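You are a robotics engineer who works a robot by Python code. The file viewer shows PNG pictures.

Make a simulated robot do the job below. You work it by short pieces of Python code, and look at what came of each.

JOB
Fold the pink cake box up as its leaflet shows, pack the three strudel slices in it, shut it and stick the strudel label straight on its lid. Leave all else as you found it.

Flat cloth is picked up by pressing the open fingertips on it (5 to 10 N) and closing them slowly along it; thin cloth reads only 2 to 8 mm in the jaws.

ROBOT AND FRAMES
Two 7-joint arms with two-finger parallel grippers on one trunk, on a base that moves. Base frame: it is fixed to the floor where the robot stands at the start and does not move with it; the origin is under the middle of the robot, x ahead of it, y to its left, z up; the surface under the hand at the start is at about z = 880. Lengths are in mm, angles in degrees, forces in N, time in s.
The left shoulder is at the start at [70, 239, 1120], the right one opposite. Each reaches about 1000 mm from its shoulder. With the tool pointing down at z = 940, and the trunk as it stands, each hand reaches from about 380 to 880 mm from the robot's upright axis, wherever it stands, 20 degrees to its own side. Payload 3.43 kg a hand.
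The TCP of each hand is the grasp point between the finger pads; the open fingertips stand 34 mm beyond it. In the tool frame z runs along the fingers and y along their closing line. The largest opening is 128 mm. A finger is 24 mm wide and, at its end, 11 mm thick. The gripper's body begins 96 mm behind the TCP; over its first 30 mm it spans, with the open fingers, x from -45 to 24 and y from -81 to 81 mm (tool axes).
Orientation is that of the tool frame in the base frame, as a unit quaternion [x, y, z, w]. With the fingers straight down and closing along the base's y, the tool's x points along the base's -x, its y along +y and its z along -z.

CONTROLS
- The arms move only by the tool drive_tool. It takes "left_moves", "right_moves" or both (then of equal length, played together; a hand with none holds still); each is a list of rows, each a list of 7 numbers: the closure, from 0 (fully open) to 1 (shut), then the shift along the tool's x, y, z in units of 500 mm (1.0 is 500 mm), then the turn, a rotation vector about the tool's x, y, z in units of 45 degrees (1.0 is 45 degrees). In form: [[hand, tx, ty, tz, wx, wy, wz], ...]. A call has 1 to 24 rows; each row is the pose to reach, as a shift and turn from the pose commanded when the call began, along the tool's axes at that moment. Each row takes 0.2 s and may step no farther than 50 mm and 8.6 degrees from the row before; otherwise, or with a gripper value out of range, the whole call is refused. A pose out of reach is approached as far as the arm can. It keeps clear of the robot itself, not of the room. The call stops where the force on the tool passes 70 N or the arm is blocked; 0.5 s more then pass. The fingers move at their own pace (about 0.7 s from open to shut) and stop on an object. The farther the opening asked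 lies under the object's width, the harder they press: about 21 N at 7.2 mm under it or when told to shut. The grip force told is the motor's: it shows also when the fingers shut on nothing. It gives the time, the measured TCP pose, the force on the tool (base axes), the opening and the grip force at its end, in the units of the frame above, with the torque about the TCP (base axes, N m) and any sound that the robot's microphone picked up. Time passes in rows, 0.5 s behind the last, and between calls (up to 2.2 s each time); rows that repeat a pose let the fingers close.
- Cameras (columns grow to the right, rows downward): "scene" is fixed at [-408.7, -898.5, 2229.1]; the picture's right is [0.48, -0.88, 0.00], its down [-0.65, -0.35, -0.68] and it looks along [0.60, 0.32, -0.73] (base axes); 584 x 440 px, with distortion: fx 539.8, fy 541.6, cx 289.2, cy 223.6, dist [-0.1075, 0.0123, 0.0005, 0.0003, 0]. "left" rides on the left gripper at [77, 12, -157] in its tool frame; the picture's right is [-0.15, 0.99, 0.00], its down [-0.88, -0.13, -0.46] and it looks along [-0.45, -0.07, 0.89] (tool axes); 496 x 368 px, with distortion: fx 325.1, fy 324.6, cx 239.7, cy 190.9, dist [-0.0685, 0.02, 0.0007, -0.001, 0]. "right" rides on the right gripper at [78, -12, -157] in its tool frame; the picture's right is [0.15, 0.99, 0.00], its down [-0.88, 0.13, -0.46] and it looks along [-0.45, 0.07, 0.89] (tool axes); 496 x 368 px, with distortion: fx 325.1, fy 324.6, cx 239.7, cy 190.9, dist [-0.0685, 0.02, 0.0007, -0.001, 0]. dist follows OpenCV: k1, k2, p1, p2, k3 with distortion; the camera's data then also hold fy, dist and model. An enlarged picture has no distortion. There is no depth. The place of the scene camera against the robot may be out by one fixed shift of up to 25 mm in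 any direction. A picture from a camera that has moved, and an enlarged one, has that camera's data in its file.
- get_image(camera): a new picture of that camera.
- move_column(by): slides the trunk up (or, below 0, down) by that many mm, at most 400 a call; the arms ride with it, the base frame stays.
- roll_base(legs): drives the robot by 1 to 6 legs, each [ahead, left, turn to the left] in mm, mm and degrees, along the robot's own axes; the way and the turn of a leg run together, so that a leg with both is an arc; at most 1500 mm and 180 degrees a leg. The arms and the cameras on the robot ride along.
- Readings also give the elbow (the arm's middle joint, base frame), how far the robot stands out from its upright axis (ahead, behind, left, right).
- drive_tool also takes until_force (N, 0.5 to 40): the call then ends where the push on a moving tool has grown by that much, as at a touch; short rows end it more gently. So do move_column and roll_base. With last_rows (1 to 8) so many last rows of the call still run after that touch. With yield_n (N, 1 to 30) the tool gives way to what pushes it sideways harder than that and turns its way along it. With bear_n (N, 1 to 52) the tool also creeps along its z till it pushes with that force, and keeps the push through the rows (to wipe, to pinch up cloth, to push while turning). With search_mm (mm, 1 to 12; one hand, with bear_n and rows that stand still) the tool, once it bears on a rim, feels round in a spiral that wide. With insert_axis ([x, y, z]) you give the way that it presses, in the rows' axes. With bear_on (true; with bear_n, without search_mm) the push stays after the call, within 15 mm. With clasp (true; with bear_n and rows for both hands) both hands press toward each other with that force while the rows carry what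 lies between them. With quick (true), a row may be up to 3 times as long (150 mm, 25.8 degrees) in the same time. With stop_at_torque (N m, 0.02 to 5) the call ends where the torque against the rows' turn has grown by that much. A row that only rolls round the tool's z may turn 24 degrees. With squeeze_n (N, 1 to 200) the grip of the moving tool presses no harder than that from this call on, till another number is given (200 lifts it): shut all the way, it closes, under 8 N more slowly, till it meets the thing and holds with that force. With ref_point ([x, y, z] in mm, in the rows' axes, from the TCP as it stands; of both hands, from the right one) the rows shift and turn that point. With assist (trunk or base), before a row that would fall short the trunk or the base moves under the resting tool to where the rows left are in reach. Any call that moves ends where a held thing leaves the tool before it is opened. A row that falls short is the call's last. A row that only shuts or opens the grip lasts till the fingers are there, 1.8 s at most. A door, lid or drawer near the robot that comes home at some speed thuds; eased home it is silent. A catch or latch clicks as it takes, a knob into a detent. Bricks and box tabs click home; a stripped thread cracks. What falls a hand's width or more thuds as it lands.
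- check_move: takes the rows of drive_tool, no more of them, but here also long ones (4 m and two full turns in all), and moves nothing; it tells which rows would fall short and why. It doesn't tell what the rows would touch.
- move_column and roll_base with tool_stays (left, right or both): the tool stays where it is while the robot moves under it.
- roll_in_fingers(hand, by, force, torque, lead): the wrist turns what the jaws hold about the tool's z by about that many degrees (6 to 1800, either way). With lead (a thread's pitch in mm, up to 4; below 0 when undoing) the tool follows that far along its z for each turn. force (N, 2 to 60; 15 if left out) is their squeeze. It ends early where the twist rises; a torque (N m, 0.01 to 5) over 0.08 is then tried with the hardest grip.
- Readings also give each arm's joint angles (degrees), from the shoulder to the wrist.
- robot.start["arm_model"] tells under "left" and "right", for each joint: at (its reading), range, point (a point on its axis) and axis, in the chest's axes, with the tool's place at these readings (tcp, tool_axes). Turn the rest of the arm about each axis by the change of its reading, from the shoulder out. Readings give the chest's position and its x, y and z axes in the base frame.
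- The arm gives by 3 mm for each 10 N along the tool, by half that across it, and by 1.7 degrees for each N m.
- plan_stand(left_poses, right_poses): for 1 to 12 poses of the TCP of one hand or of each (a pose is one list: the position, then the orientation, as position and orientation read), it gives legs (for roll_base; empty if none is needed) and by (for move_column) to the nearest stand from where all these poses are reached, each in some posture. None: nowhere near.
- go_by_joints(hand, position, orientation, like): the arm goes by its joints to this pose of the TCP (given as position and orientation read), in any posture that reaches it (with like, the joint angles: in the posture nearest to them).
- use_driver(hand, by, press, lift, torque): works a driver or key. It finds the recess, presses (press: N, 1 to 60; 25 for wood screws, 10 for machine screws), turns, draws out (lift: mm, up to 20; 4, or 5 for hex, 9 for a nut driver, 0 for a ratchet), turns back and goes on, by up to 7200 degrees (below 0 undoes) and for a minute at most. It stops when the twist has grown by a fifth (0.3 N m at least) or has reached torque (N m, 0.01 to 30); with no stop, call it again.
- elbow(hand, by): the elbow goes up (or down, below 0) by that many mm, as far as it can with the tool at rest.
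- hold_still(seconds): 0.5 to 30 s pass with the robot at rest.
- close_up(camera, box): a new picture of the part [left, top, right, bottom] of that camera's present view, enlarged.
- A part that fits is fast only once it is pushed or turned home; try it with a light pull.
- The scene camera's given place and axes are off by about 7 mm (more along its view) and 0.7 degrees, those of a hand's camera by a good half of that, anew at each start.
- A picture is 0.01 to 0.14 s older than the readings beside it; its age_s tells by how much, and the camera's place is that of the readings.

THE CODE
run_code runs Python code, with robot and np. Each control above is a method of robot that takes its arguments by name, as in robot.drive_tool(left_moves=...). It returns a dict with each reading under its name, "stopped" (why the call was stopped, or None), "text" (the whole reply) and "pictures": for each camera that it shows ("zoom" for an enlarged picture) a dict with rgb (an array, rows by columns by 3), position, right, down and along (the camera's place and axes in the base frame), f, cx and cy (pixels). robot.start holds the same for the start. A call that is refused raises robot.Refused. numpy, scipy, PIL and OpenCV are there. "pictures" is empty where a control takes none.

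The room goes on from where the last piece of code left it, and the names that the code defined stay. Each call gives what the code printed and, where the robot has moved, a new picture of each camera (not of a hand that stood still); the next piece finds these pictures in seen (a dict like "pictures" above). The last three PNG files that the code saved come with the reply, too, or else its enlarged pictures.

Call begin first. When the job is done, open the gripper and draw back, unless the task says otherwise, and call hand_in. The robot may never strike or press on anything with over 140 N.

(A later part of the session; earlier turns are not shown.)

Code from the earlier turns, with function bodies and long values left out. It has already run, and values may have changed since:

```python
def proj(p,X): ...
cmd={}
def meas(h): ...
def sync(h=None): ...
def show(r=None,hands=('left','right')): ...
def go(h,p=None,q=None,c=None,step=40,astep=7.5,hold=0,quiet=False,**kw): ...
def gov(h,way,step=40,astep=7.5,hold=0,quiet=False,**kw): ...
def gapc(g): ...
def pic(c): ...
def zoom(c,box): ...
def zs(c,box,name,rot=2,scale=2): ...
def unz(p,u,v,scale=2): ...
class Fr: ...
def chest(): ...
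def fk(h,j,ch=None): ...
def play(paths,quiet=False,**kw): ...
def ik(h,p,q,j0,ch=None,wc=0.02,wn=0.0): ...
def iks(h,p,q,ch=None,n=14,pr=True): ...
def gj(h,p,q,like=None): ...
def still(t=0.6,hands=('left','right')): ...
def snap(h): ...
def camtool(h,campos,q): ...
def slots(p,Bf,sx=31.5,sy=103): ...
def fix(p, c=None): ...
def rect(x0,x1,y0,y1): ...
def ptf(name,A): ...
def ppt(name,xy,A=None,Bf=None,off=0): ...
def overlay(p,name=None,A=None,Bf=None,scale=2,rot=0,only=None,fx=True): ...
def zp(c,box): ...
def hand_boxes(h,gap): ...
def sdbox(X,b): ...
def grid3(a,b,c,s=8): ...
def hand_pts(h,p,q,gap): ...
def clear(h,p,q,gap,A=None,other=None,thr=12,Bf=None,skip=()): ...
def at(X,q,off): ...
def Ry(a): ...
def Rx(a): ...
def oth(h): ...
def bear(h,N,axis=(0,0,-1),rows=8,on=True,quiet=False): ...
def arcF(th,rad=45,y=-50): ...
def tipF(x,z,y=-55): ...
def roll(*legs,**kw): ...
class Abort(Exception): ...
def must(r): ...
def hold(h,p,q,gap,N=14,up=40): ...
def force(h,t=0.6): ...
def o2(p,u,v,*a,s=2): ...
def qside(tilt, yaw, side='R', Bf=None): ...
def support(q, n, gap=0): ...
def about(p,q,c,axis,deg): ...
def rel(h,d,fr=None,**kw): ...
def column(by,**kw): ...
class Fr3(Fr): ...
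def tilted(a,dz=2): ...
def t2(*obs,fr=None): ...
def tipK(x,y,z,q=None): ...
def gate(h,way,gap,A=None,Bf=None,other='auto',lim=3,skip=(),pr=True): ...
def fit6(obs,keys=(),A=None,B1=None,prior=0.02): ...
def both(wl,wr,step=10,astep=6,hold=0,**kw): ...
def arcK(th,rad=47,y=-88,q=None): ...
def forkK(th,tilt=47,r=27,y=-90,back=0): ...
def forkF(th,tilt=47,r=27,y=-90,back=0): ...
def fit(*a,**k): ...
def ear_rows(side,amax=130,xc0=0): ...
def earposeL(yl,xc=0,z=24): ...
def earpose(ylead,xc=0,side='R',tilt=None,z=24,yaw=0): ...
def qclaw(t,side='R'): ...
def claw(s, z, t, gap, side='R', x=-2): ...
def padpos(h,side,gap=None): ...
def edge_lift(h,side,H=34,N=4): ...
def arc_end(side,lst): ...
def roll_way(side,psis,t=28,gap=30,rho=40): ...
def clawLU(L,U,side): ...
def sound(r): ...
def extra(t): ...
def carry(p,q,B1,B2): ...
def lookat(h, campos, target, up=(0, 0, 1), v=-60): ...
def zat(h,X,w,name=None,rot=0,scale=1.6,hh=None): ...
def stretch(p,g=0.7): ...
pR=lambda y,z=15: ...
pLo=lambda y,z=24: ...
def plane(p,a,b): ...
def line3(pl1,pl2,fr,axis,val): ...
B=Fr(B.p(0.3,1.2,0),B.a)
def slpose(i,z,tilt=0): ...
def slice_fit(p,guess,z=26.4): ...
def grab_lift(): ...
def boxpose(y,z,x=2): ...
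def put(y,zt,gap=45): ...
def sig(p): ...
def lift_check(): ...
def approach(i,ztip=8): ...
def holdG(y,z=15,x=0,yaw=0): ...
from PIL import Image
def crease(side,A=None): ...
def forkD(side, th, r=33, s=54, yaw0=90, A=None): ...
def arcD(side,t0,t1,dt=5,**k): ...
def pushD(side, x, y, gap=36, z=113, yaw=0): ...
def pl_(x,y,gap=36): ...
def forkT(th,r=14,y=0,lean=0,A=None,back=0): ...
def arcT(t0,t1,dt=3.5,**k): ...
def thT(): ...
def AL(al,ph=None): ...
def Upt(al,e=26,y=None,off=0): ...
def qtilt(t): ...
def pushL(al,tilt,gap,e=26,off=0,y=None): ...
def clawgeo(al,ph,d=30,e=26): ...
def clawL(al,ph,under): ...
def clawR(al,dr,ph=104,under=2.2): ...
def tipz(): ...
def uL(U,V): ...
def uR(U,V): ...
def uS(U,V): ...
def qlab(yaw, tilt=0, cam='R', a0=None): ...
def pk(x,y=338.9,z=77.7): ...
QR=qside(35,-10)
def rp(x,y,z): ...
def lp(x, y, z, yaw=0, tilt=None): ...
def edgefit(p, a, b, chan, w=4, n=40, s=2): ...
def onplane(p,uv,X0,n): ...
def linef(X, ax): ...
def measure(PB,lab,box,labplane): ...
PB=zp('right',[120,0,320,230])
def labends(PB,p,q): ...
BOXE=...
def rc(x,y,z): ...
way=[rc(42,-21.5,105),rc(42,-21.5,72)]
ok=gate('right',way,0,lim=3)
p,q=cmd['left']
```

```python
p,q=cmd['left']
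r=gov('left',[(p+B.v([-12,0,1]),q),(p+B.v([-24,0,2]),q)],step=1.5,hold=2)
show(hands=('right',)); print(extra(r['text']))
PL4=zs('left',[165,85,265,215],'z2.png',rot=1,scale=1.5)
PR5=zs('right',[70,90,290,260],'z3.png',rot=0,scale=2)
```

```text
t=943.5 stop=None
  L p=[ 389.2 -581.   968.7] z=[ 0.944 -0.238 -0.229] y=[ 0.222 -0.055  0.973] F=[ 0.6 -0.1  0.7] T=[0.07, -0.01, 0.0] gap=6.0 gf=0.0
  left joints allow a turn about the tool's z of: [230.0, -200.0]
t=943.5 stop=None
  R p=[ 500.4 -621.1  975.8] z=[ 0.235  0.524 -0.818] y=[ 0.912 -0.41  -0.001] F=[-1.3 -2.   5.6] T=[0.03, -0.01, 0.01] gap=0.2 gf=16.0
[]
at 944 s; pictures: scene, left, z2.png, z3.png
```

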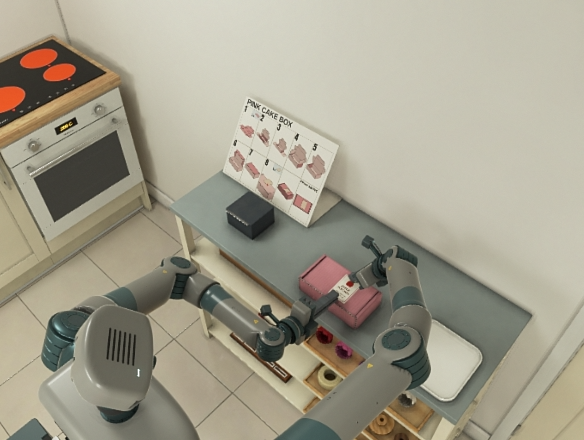

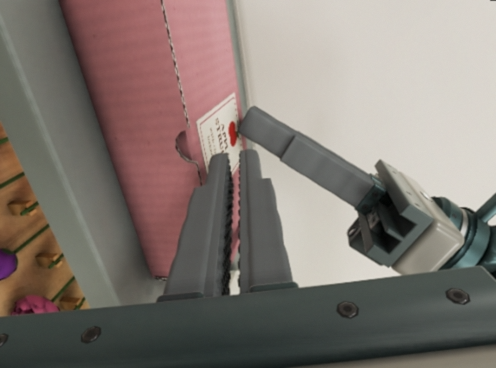

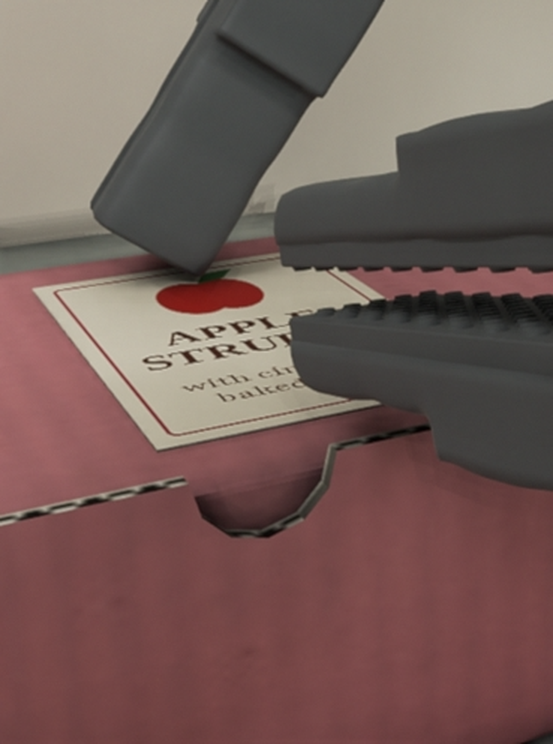

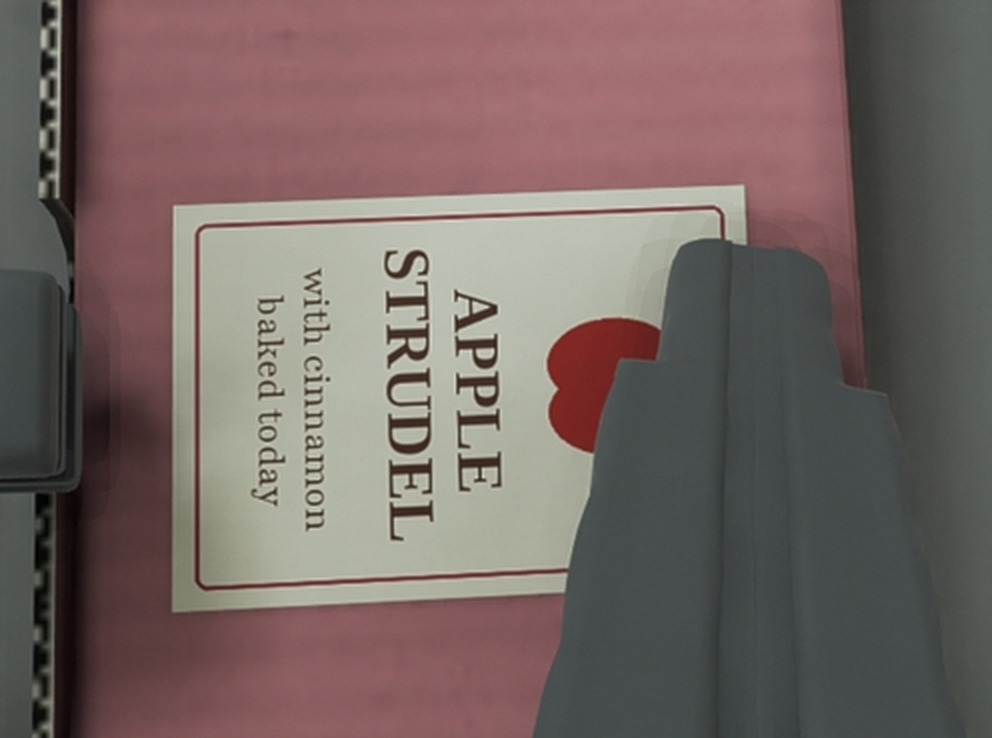

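```python
p,q=cmd['left']
must(gov('left',[(p+B.v([-25,0,12]),q),(p+B.v([-70,90,60]),q)],step=14,quiet=True))
sync('right'); p,q=cmd['right']
must(gov('right',[(p+[0,0,6],q)],step=2,quiet=True))
must(gov('right',[rc(35,-30,100),rp(5,-62,165)],step=15,quiet=True))
must(go('right',c=0.0,hold=4))
PB=zp('right',[120,10,320,240]); Image.fromarray(PB['rgb']).resize((PB['rgb'].shape[1]*2,PB['rgb'].shape[0]*2),Image.LANCZOS).save('z1.png')
NL=B.v([-np.sin(np.radians(2)),0,np.cos(np.radians(2))])
def zl(x): return 61+(x-44)*0.035
def fullmeasure(PB,cx=0.3,cy=-21.5):
    pp=fix(PB); P2=lambda x,y,z:(proj(pp,B.p(x,y,z))[0]+.5)*2-.5
    x0,x1,y0,y1=cx-42.5,cx+42.5,cy-30.2,cy+30.2
    lab={'left':(P2(x0,y1,zl(x0)),P2(x1,y1,zl(x1)),0),'right':(P2(x0,y0,zl(x0)),P2(x1,y0,zl(x1)),0),'far':(P2(x1,y0,zl(x1)),P2(x1,y1,zl(x1)),1),'front':(P2(x0,y0,zl(x0)),P2(x0,y1,zl(x0)),1)}
    box={'back':(P2(60,-95,60.5),P2(60,95,60.5),1,60.5,'RG'),'rimR_in':(P2(-55,-102.6,63),P2(52,-102.6,63),0,63,'G'),'rimL_in':(P2(-55,100.5,63),P2(52,100.5,63),0,63,'G')}
    measure(PB,lab,box,(B.p(44,0,61),NL))
fullmeasure(PB)
```

```text
t=952.1 stop=None
  R p=[ 453.2 -658.1 1071. ] z=[ 0.232  0.522 -0.821] y=[ 0.914 -0.406  0.   ] F=[ 0.6 -0.3 -0.7] T=[0.0, -0.02, 0.01] gap=128.1 gf=0.2
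  right joints allow a turn about the tool's z of: [240.0, -130.0]
label left [ 9.19  0.11 59.42  0.04]
label right [-51.47  -0.08  59.48   0.05]
label far [43.41 -0.24 60.98  0.03]
label front [-42.3   -0.31  57.99   0.04]
box back [60.27 -0.07 60.5   0.12]
box rimR_in [-102.91   -0.1    63.      0.06]
box rimL_in [100.37  -0.05  63.     0.14]
at 952 s; pictures: scene, right, left, z1.png
```

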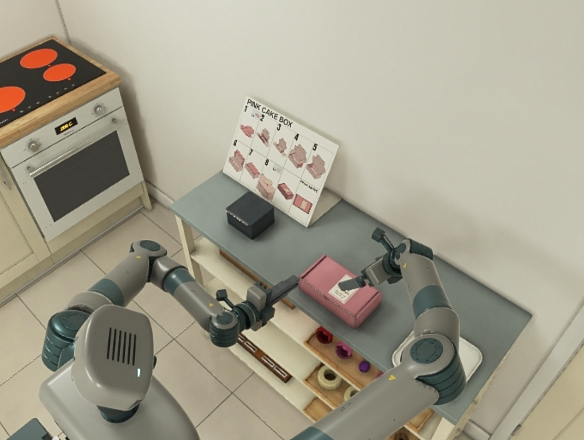

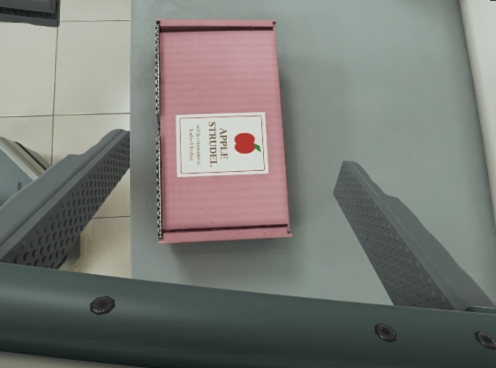

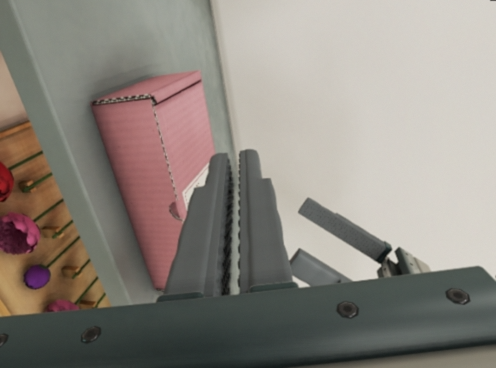

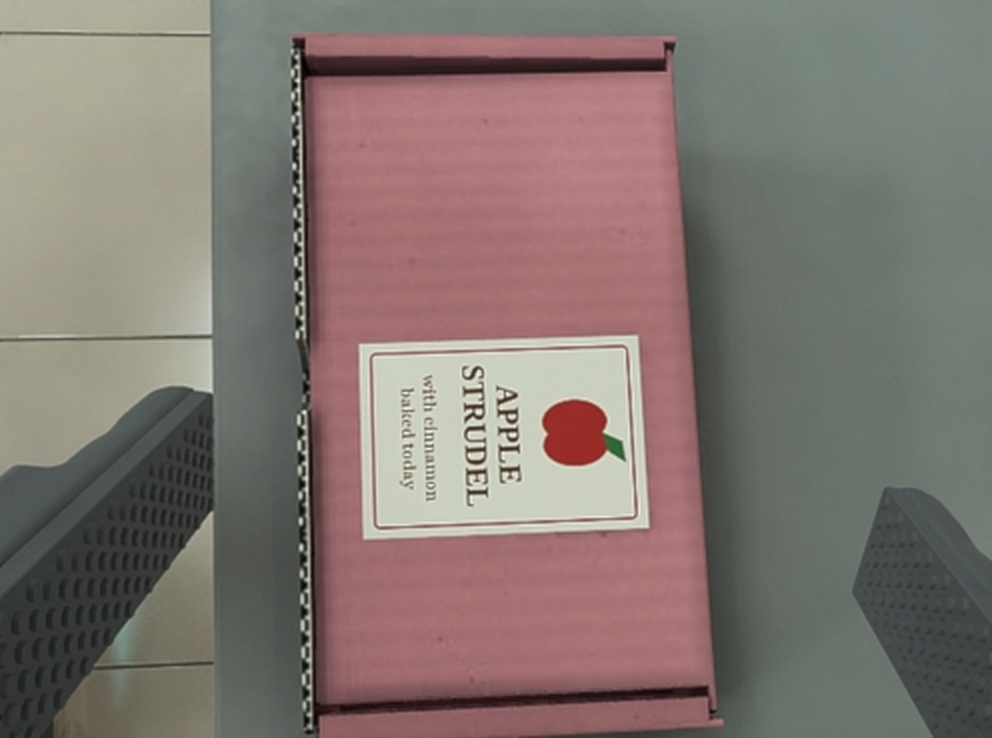

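```python
must(go('right',c=1.0,hold=3,quiet=True))
def pressat(x,y,N=9):
    z=zl(x)
    must(gov('right',[rc(x,y,z+12)],step=10,quiet=True))
    r=gov('right',[rc(x,y,z-5)],step=1.5,until_force=2,quiet=True)
    r=bear('right',N,rows=12,on=False,quiet=True)
    p,q=meas('right'); print((x,y),B.inv(p+q.apply([-12,0,34])),B.iv(r['right_ft_force']),r['stopped'],[l for l in extra(r['text']) if 'heard' in l])
    must(gov('right',[(p+[0,0,5],q),(p+[0,0,13],q)],step=3,quiet=True))
must(gov('right',[rc(0,-21,100)],step=15,quiet=True))
for xy in ((0,-21),(-28,-21),(-28,-2),(28,-2),(28,-41),(-28,-41),(0,-21)):
    pressat(*xy)
must(gov('right',[rc(0,-30,100),rp(5,-62,165)],step=15,quiet=True))
must(go('right',c=0.0,hold=4))
PB=zp('right',[120,10,320,245]); Image.fromarray(PB['rgb']).resize((PB['rgb'].shape[1]*2,PB['rgb'].shape[0]*2),Image.LANCZOS).save('z1.png')
fullmeasure(PB)
```

```text
(0, -21) [  0.07 -19.5   59.11] [-2.47  0.    7.9 ] None []
(-28, -21) [-28.3  -22.54  58.37] [-1.96  0.02 10.  ] None []
(-28, -2) [-28.28  -1.29  57.77] [-1.33 -2.91  9.5 ] None []
(28, -2) [29.93 -1.92 61.12] [0.99 0.56 9.7 ] None []
(28, -41) [ 28.4  -41.39  61.16] [-0.61 -0.87  8.1 ] None []
(-28, -41) [-29.14 -40.98  57.82] [-1.38 -1.48  8.8 ] None []
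(0, -21) [ -0.62 -19.97  59.15] [-2.69 -0.36  8.7 ] None []
t=1011.3 stop=None
  R p=[ 453.8 -659.7 1067.5] z=[ 0.23   0.525 -0.819] y=[ 0.914 -0.407 -0.003] F=[ 0.  -0.2  1.2] T=[0.04, -0.03, 0.0] gap=128.2 gf=0.1
  right joints allow a turn about the tool's z of: [240.0, -130.0]
label left [ 8.6   0.09 59.5   0.04]
label right [-51.89  -0.09  59.49   0.05]
label far [43.76 -0.1  60.99  0.03]
label front [-41.52  -0.2   58.01   0.05]
box back [60.83 -0.11 60.5   0.12]
box rimR_in [-103.18   -0.21   63.      0.12]
box rimL_in [99.48  0.07 63.    0.15]
at 1011 s; pictures: scene, z1.png
```

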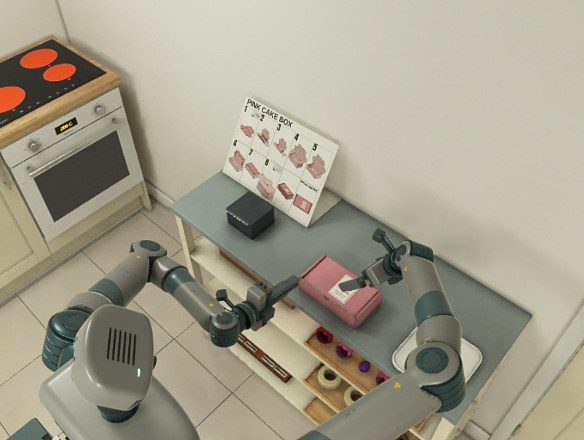

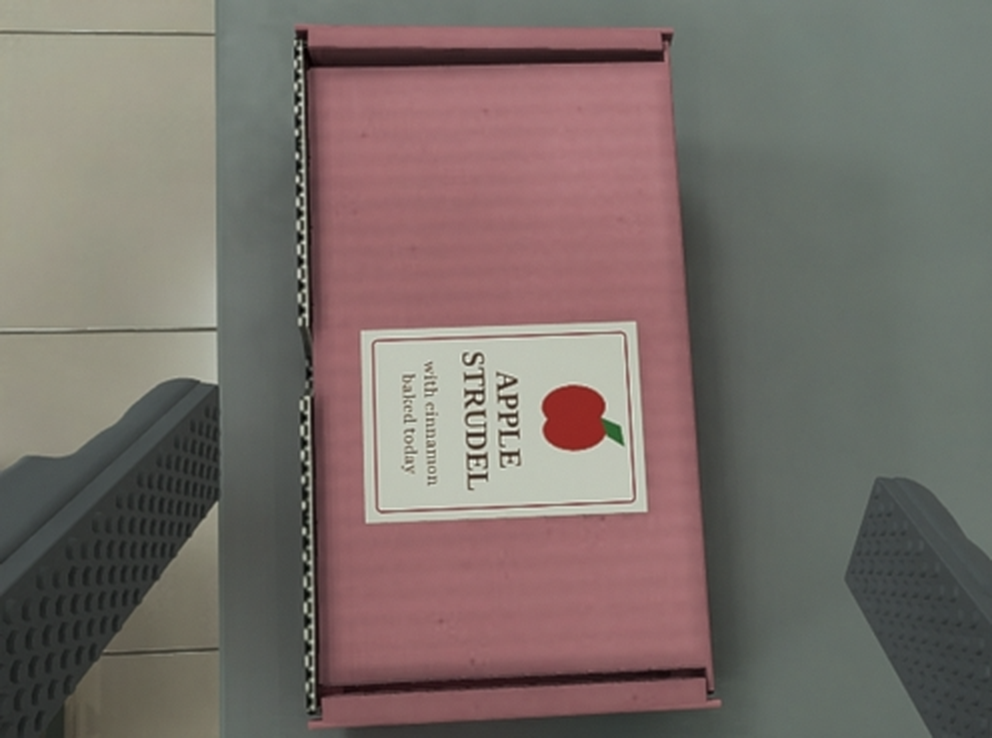

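```python
must(go('right',c=1.0,hold=3,quiet=True))
must(gov('right',[rc(0,-21,100),rc(0,-21,zl(0)+10)],step=12,quiet=True))
r=gov('right',[rc(0,-21,zl(0)-5)],step=1.5,until_force=2,quiet=True)
r=bear('right',2.5,rows=8,on=False,quiet=True)
p,q=cmd['right']; print(B.inv(p+q.apply([-12,0,34])),B.iv(r['right_ft_force']))
r=play({'right':[(p+B.v([0,d,0]),q,1.0) for d in (0.7,1.4,2.1,2.8,3.5,3.5,3.5)]},bear_n=2.5,insert_axis=list(map(float,q.inv().apply([0,0,-1]))),quiet=True)
p,q=meas('right'); print(B.inv(p+q.apply([-12,0,34])),B.iv(r['right_ft_force']))
must(gov('right',[(p+[0,0,5],q),(p+[0,0,13],q)],step=3,quiet=True))
must(gov('right',[rc(0,-30,100),rp(5,-62,165)],step=15,quiet=True))
must(go('right',c=0.0,hold=4,quiet=True))
PB=zp('right',[120,10,320,245]); Image.fromarray(PB['rgb']).resize((PB['rgb'].shape[1]*2,PB['rgb'].shape[0]*2),Image.LANCZOS).save('z1.png')
fullmeasure(PB,cy=-20.5)
```

```text
[ -0.02 -20.7   58.94] [-0.39  0.32  2.  ]
[ -0.89 -18.29  60.12] [-0.32 -1.62  1.3 ]
label left [10.19 -0.03 59.47  0.95]
label right [-49.82  -0.05  59.46   0.04]
label far [42.61  2.44 60.95  0.84]
label front [-41.43  -0.16  58.02   0.04]
box back [61.29 -0.14 60.5   0.07]
box rimR_in [-101.28   -0.12   63.      0.05]
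box rimL_in [102.21  -0.03  63.     0.06]
at 1026 s; pictures: scene, right, z1.png
```

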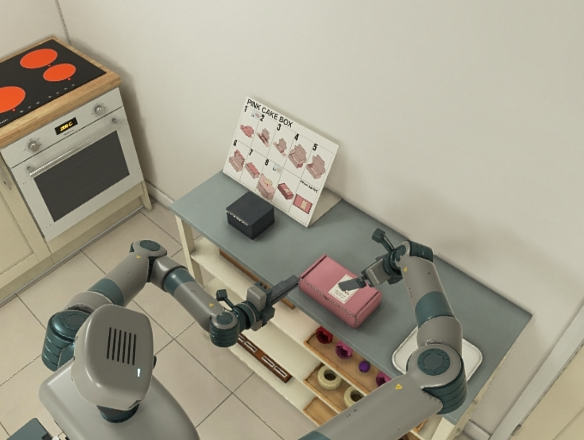

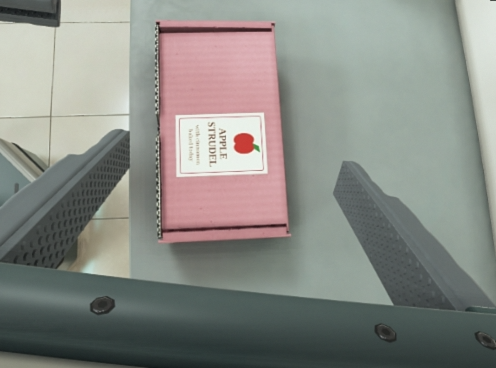

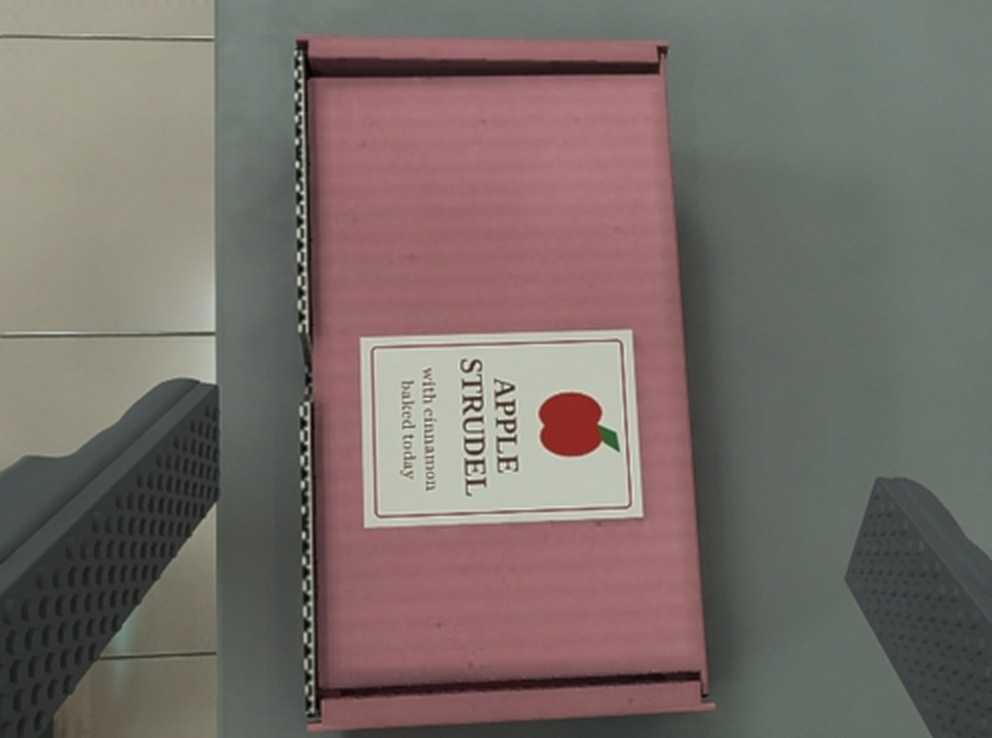

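```python
fullmeasure(PB,cx=1.6,cy=-19.3)
p,q=cmd['left']
wl=[(p+B.v([-50,110,70]),q,0.0)]
wr=[(at(B.p(-40,-260,230),qside(55,-10),(0,0,34)),qside(55,-10),0.0)]
if gate('left',[w[:2] for w in wl],128): must(gov('left',wl,step=20,hold=2,quiet=True))
if gate('right',[w[:2] for w in wr],128): must(gov('right',wr,step=25,astep=5,hold=1,quiet=True))
still(10)
PS=zs('scene',[280,240,400,345],'z1.png',rot=0,scale=2)
PR6=zat('right',B.p(0,0,50),190,'z2.png',scale=2)
s=robot.get_image(camera='scene')['pictures']['scene']['rgb']; s0=robot.start['pictures']['scene']['rgb']
crop=lambda a: Image.fromarray(a[80:420,150:550]).resize((700,595),Image.LANCZOS)
im=Image.new('RGB',(1400,595)); im.paste(crop(s0),(0,0)); im.paste(crop(s),(700,0)); im.save('cmp.png')
```

```text
label left [11.04  0.01 59.53  0.04]
label right [-49.71  -0.15  59.52   0.06]
label far [44.47 -0.28 61.02  0.03]
label front [-41.37  -0.25  58.02   0.04]
box back [61.29 -0.14 60.5   0.07]
box rimR_in [-101.28   -0.12   63.      0.05]
box rimL_in [102.21  -0.03  63.     0.06]
  0 []
left hand would fall short: row 1 (row 1: joint 4 at its end (1 is at the shoulder); short by 54.0 mm and 0.0 degrees; the last pose is in reach with the trunk moved by 100.0 mm; with assist the robot looks for a place from which the rows are in reach)
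  0 []
every row is in reach
t=1038.7 stop=None
  L p=[ 342.  -478.7 1028.9] z=[ 0.943 -0.24  -0.229] y=[ 0.222 -0.057  0.973] F=[-0.1 -0.1  1.6] T=[0.01, 0.02, 0.01] gap=6.0 gf=0.1
  R p=[ 358.3 -847.2 1128.5] z=[ 0.339  0.747 -0.572] y=[ 0.912 -0.41   0.006] F=[-0.7  0.1  0.1] T=[-0.01, -0.03, 0.0] gap=128.0 gf=0.3
at 1039 s; pictures: scene, right, z1.png, z2.png, cmp.png
```

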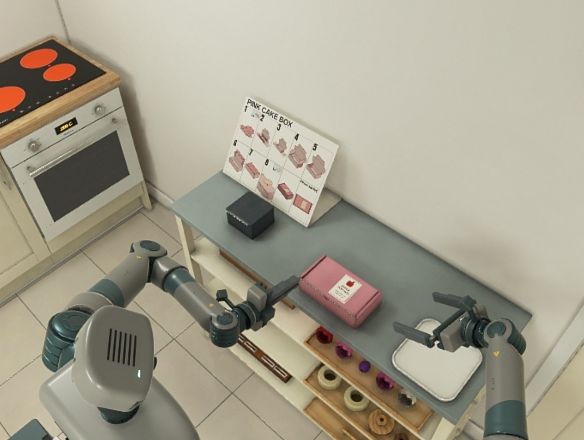

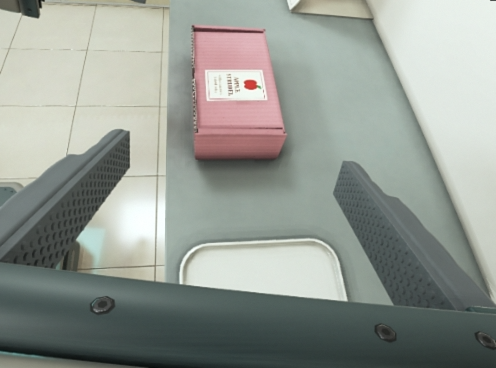

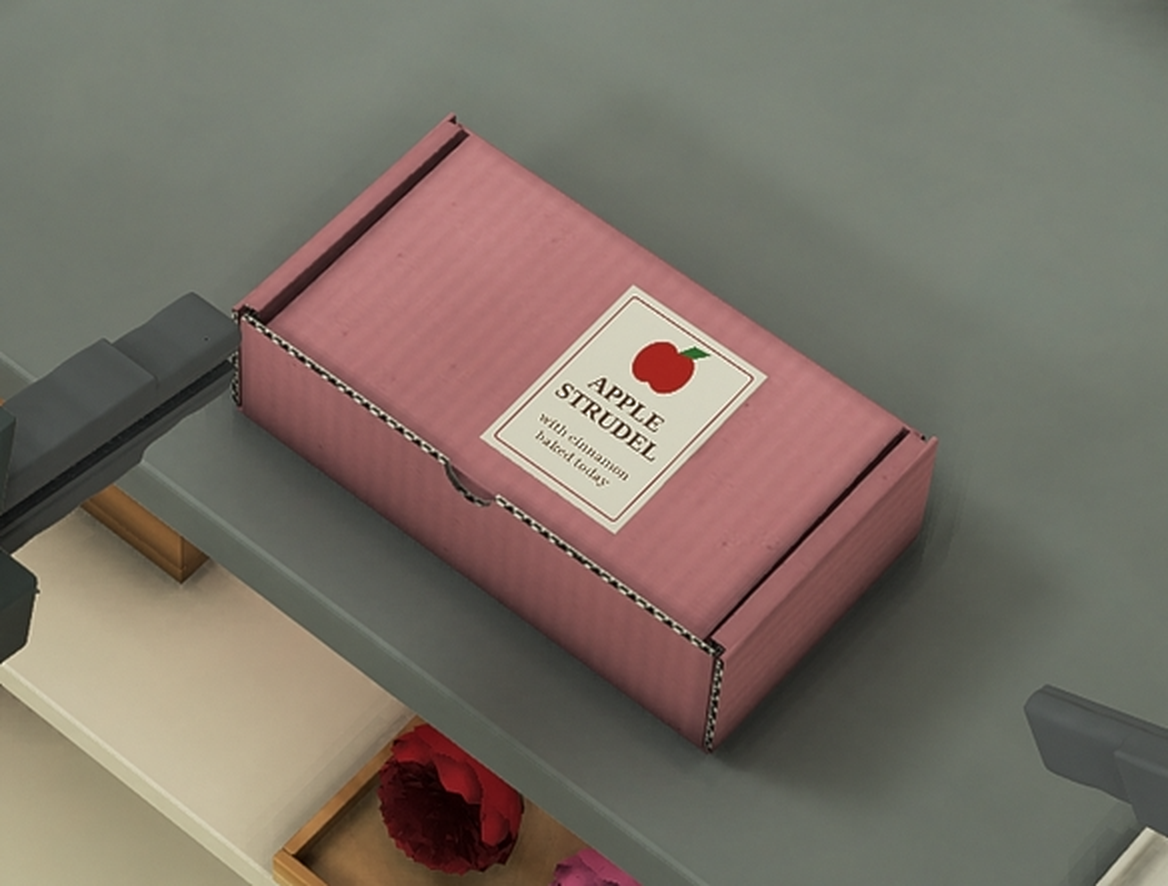

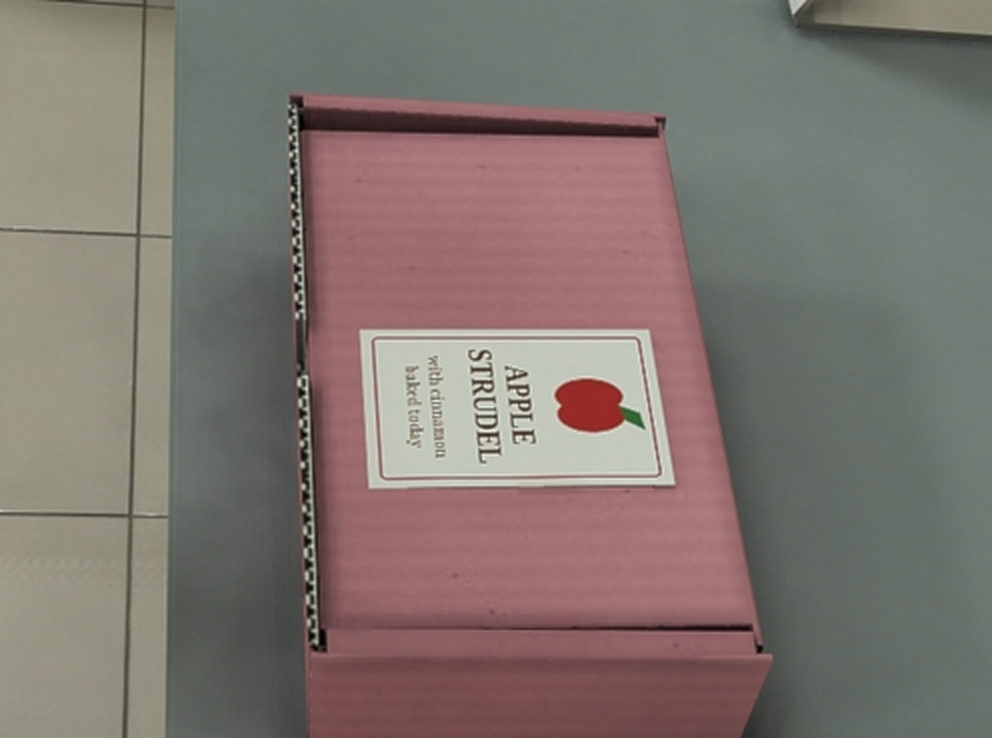

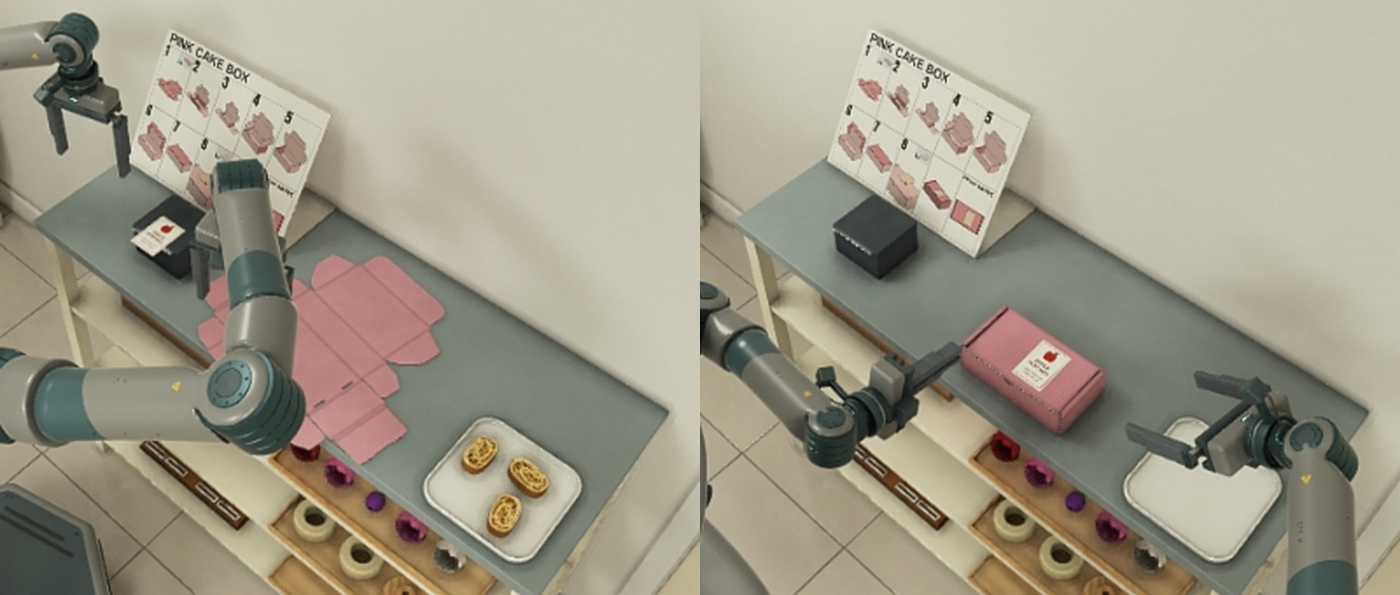

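```python
p,q=cmd['left']
wl=[(p+B.v([10,60,35]),q,gapc(6)),(p+B.v([20,170,80]),q,0.0)]
if gate('left',[w[:2] for w in wl],128): must(gov('left',wl,step=20,hold=4,quiet=True))
still(3)
PS=zs('scene',[250,210,430,360],'z1.png',rot=0,scale=2)
```

```text
0 []
  1 []
every row is in reach
t=1044.6 stop=None
  L p=[ 403.1 -317.6 1108.5] z=[ 0.942 -0.238 -0.235] y=[ 0.228 -0.057  0.972] F=[-0.2 -0.4 -0.1] T=[0.03, -0.02, -0.01] gap=128.1 gf=0.1
  R p=[ 358.1 -846.9 1130.7] z=[ 0.341  0.745 -0.573] y=[ 0.911 -0.412  0.007] F=[ 0.6 -0.4 -1. ] T=[0.0, 0.0, -0.01] gap=128.0 gf=0.1
at 1045 s; pictures: scene, left, z1.png
```

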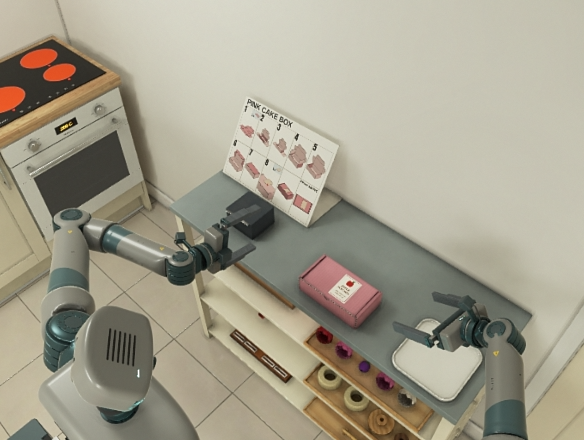

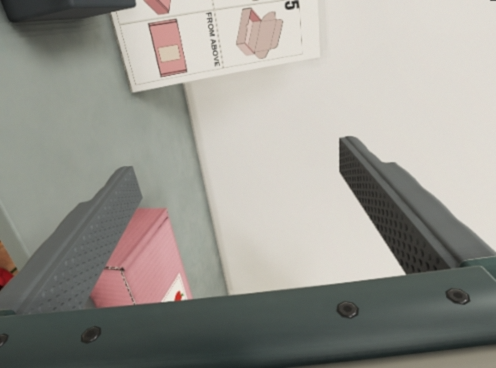

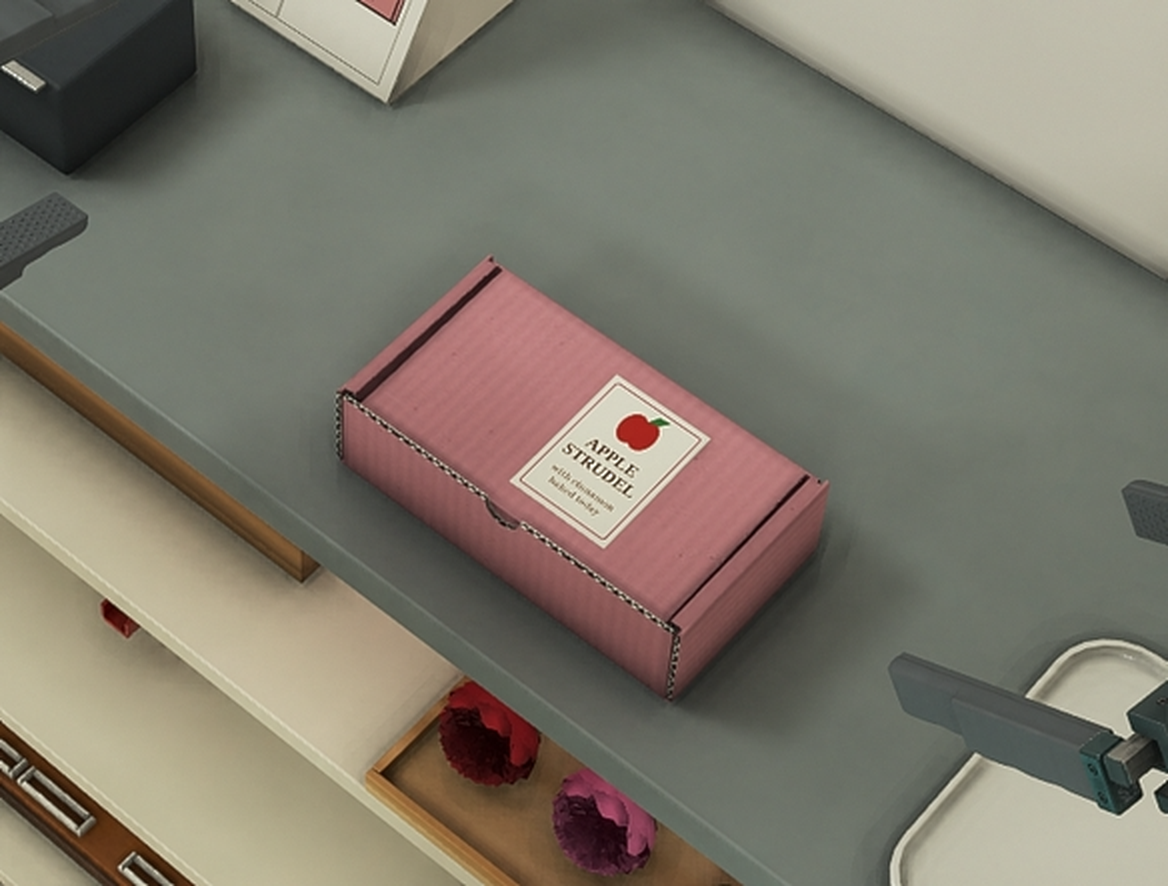

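Request:
hand_in()

```text
Handed in.
```

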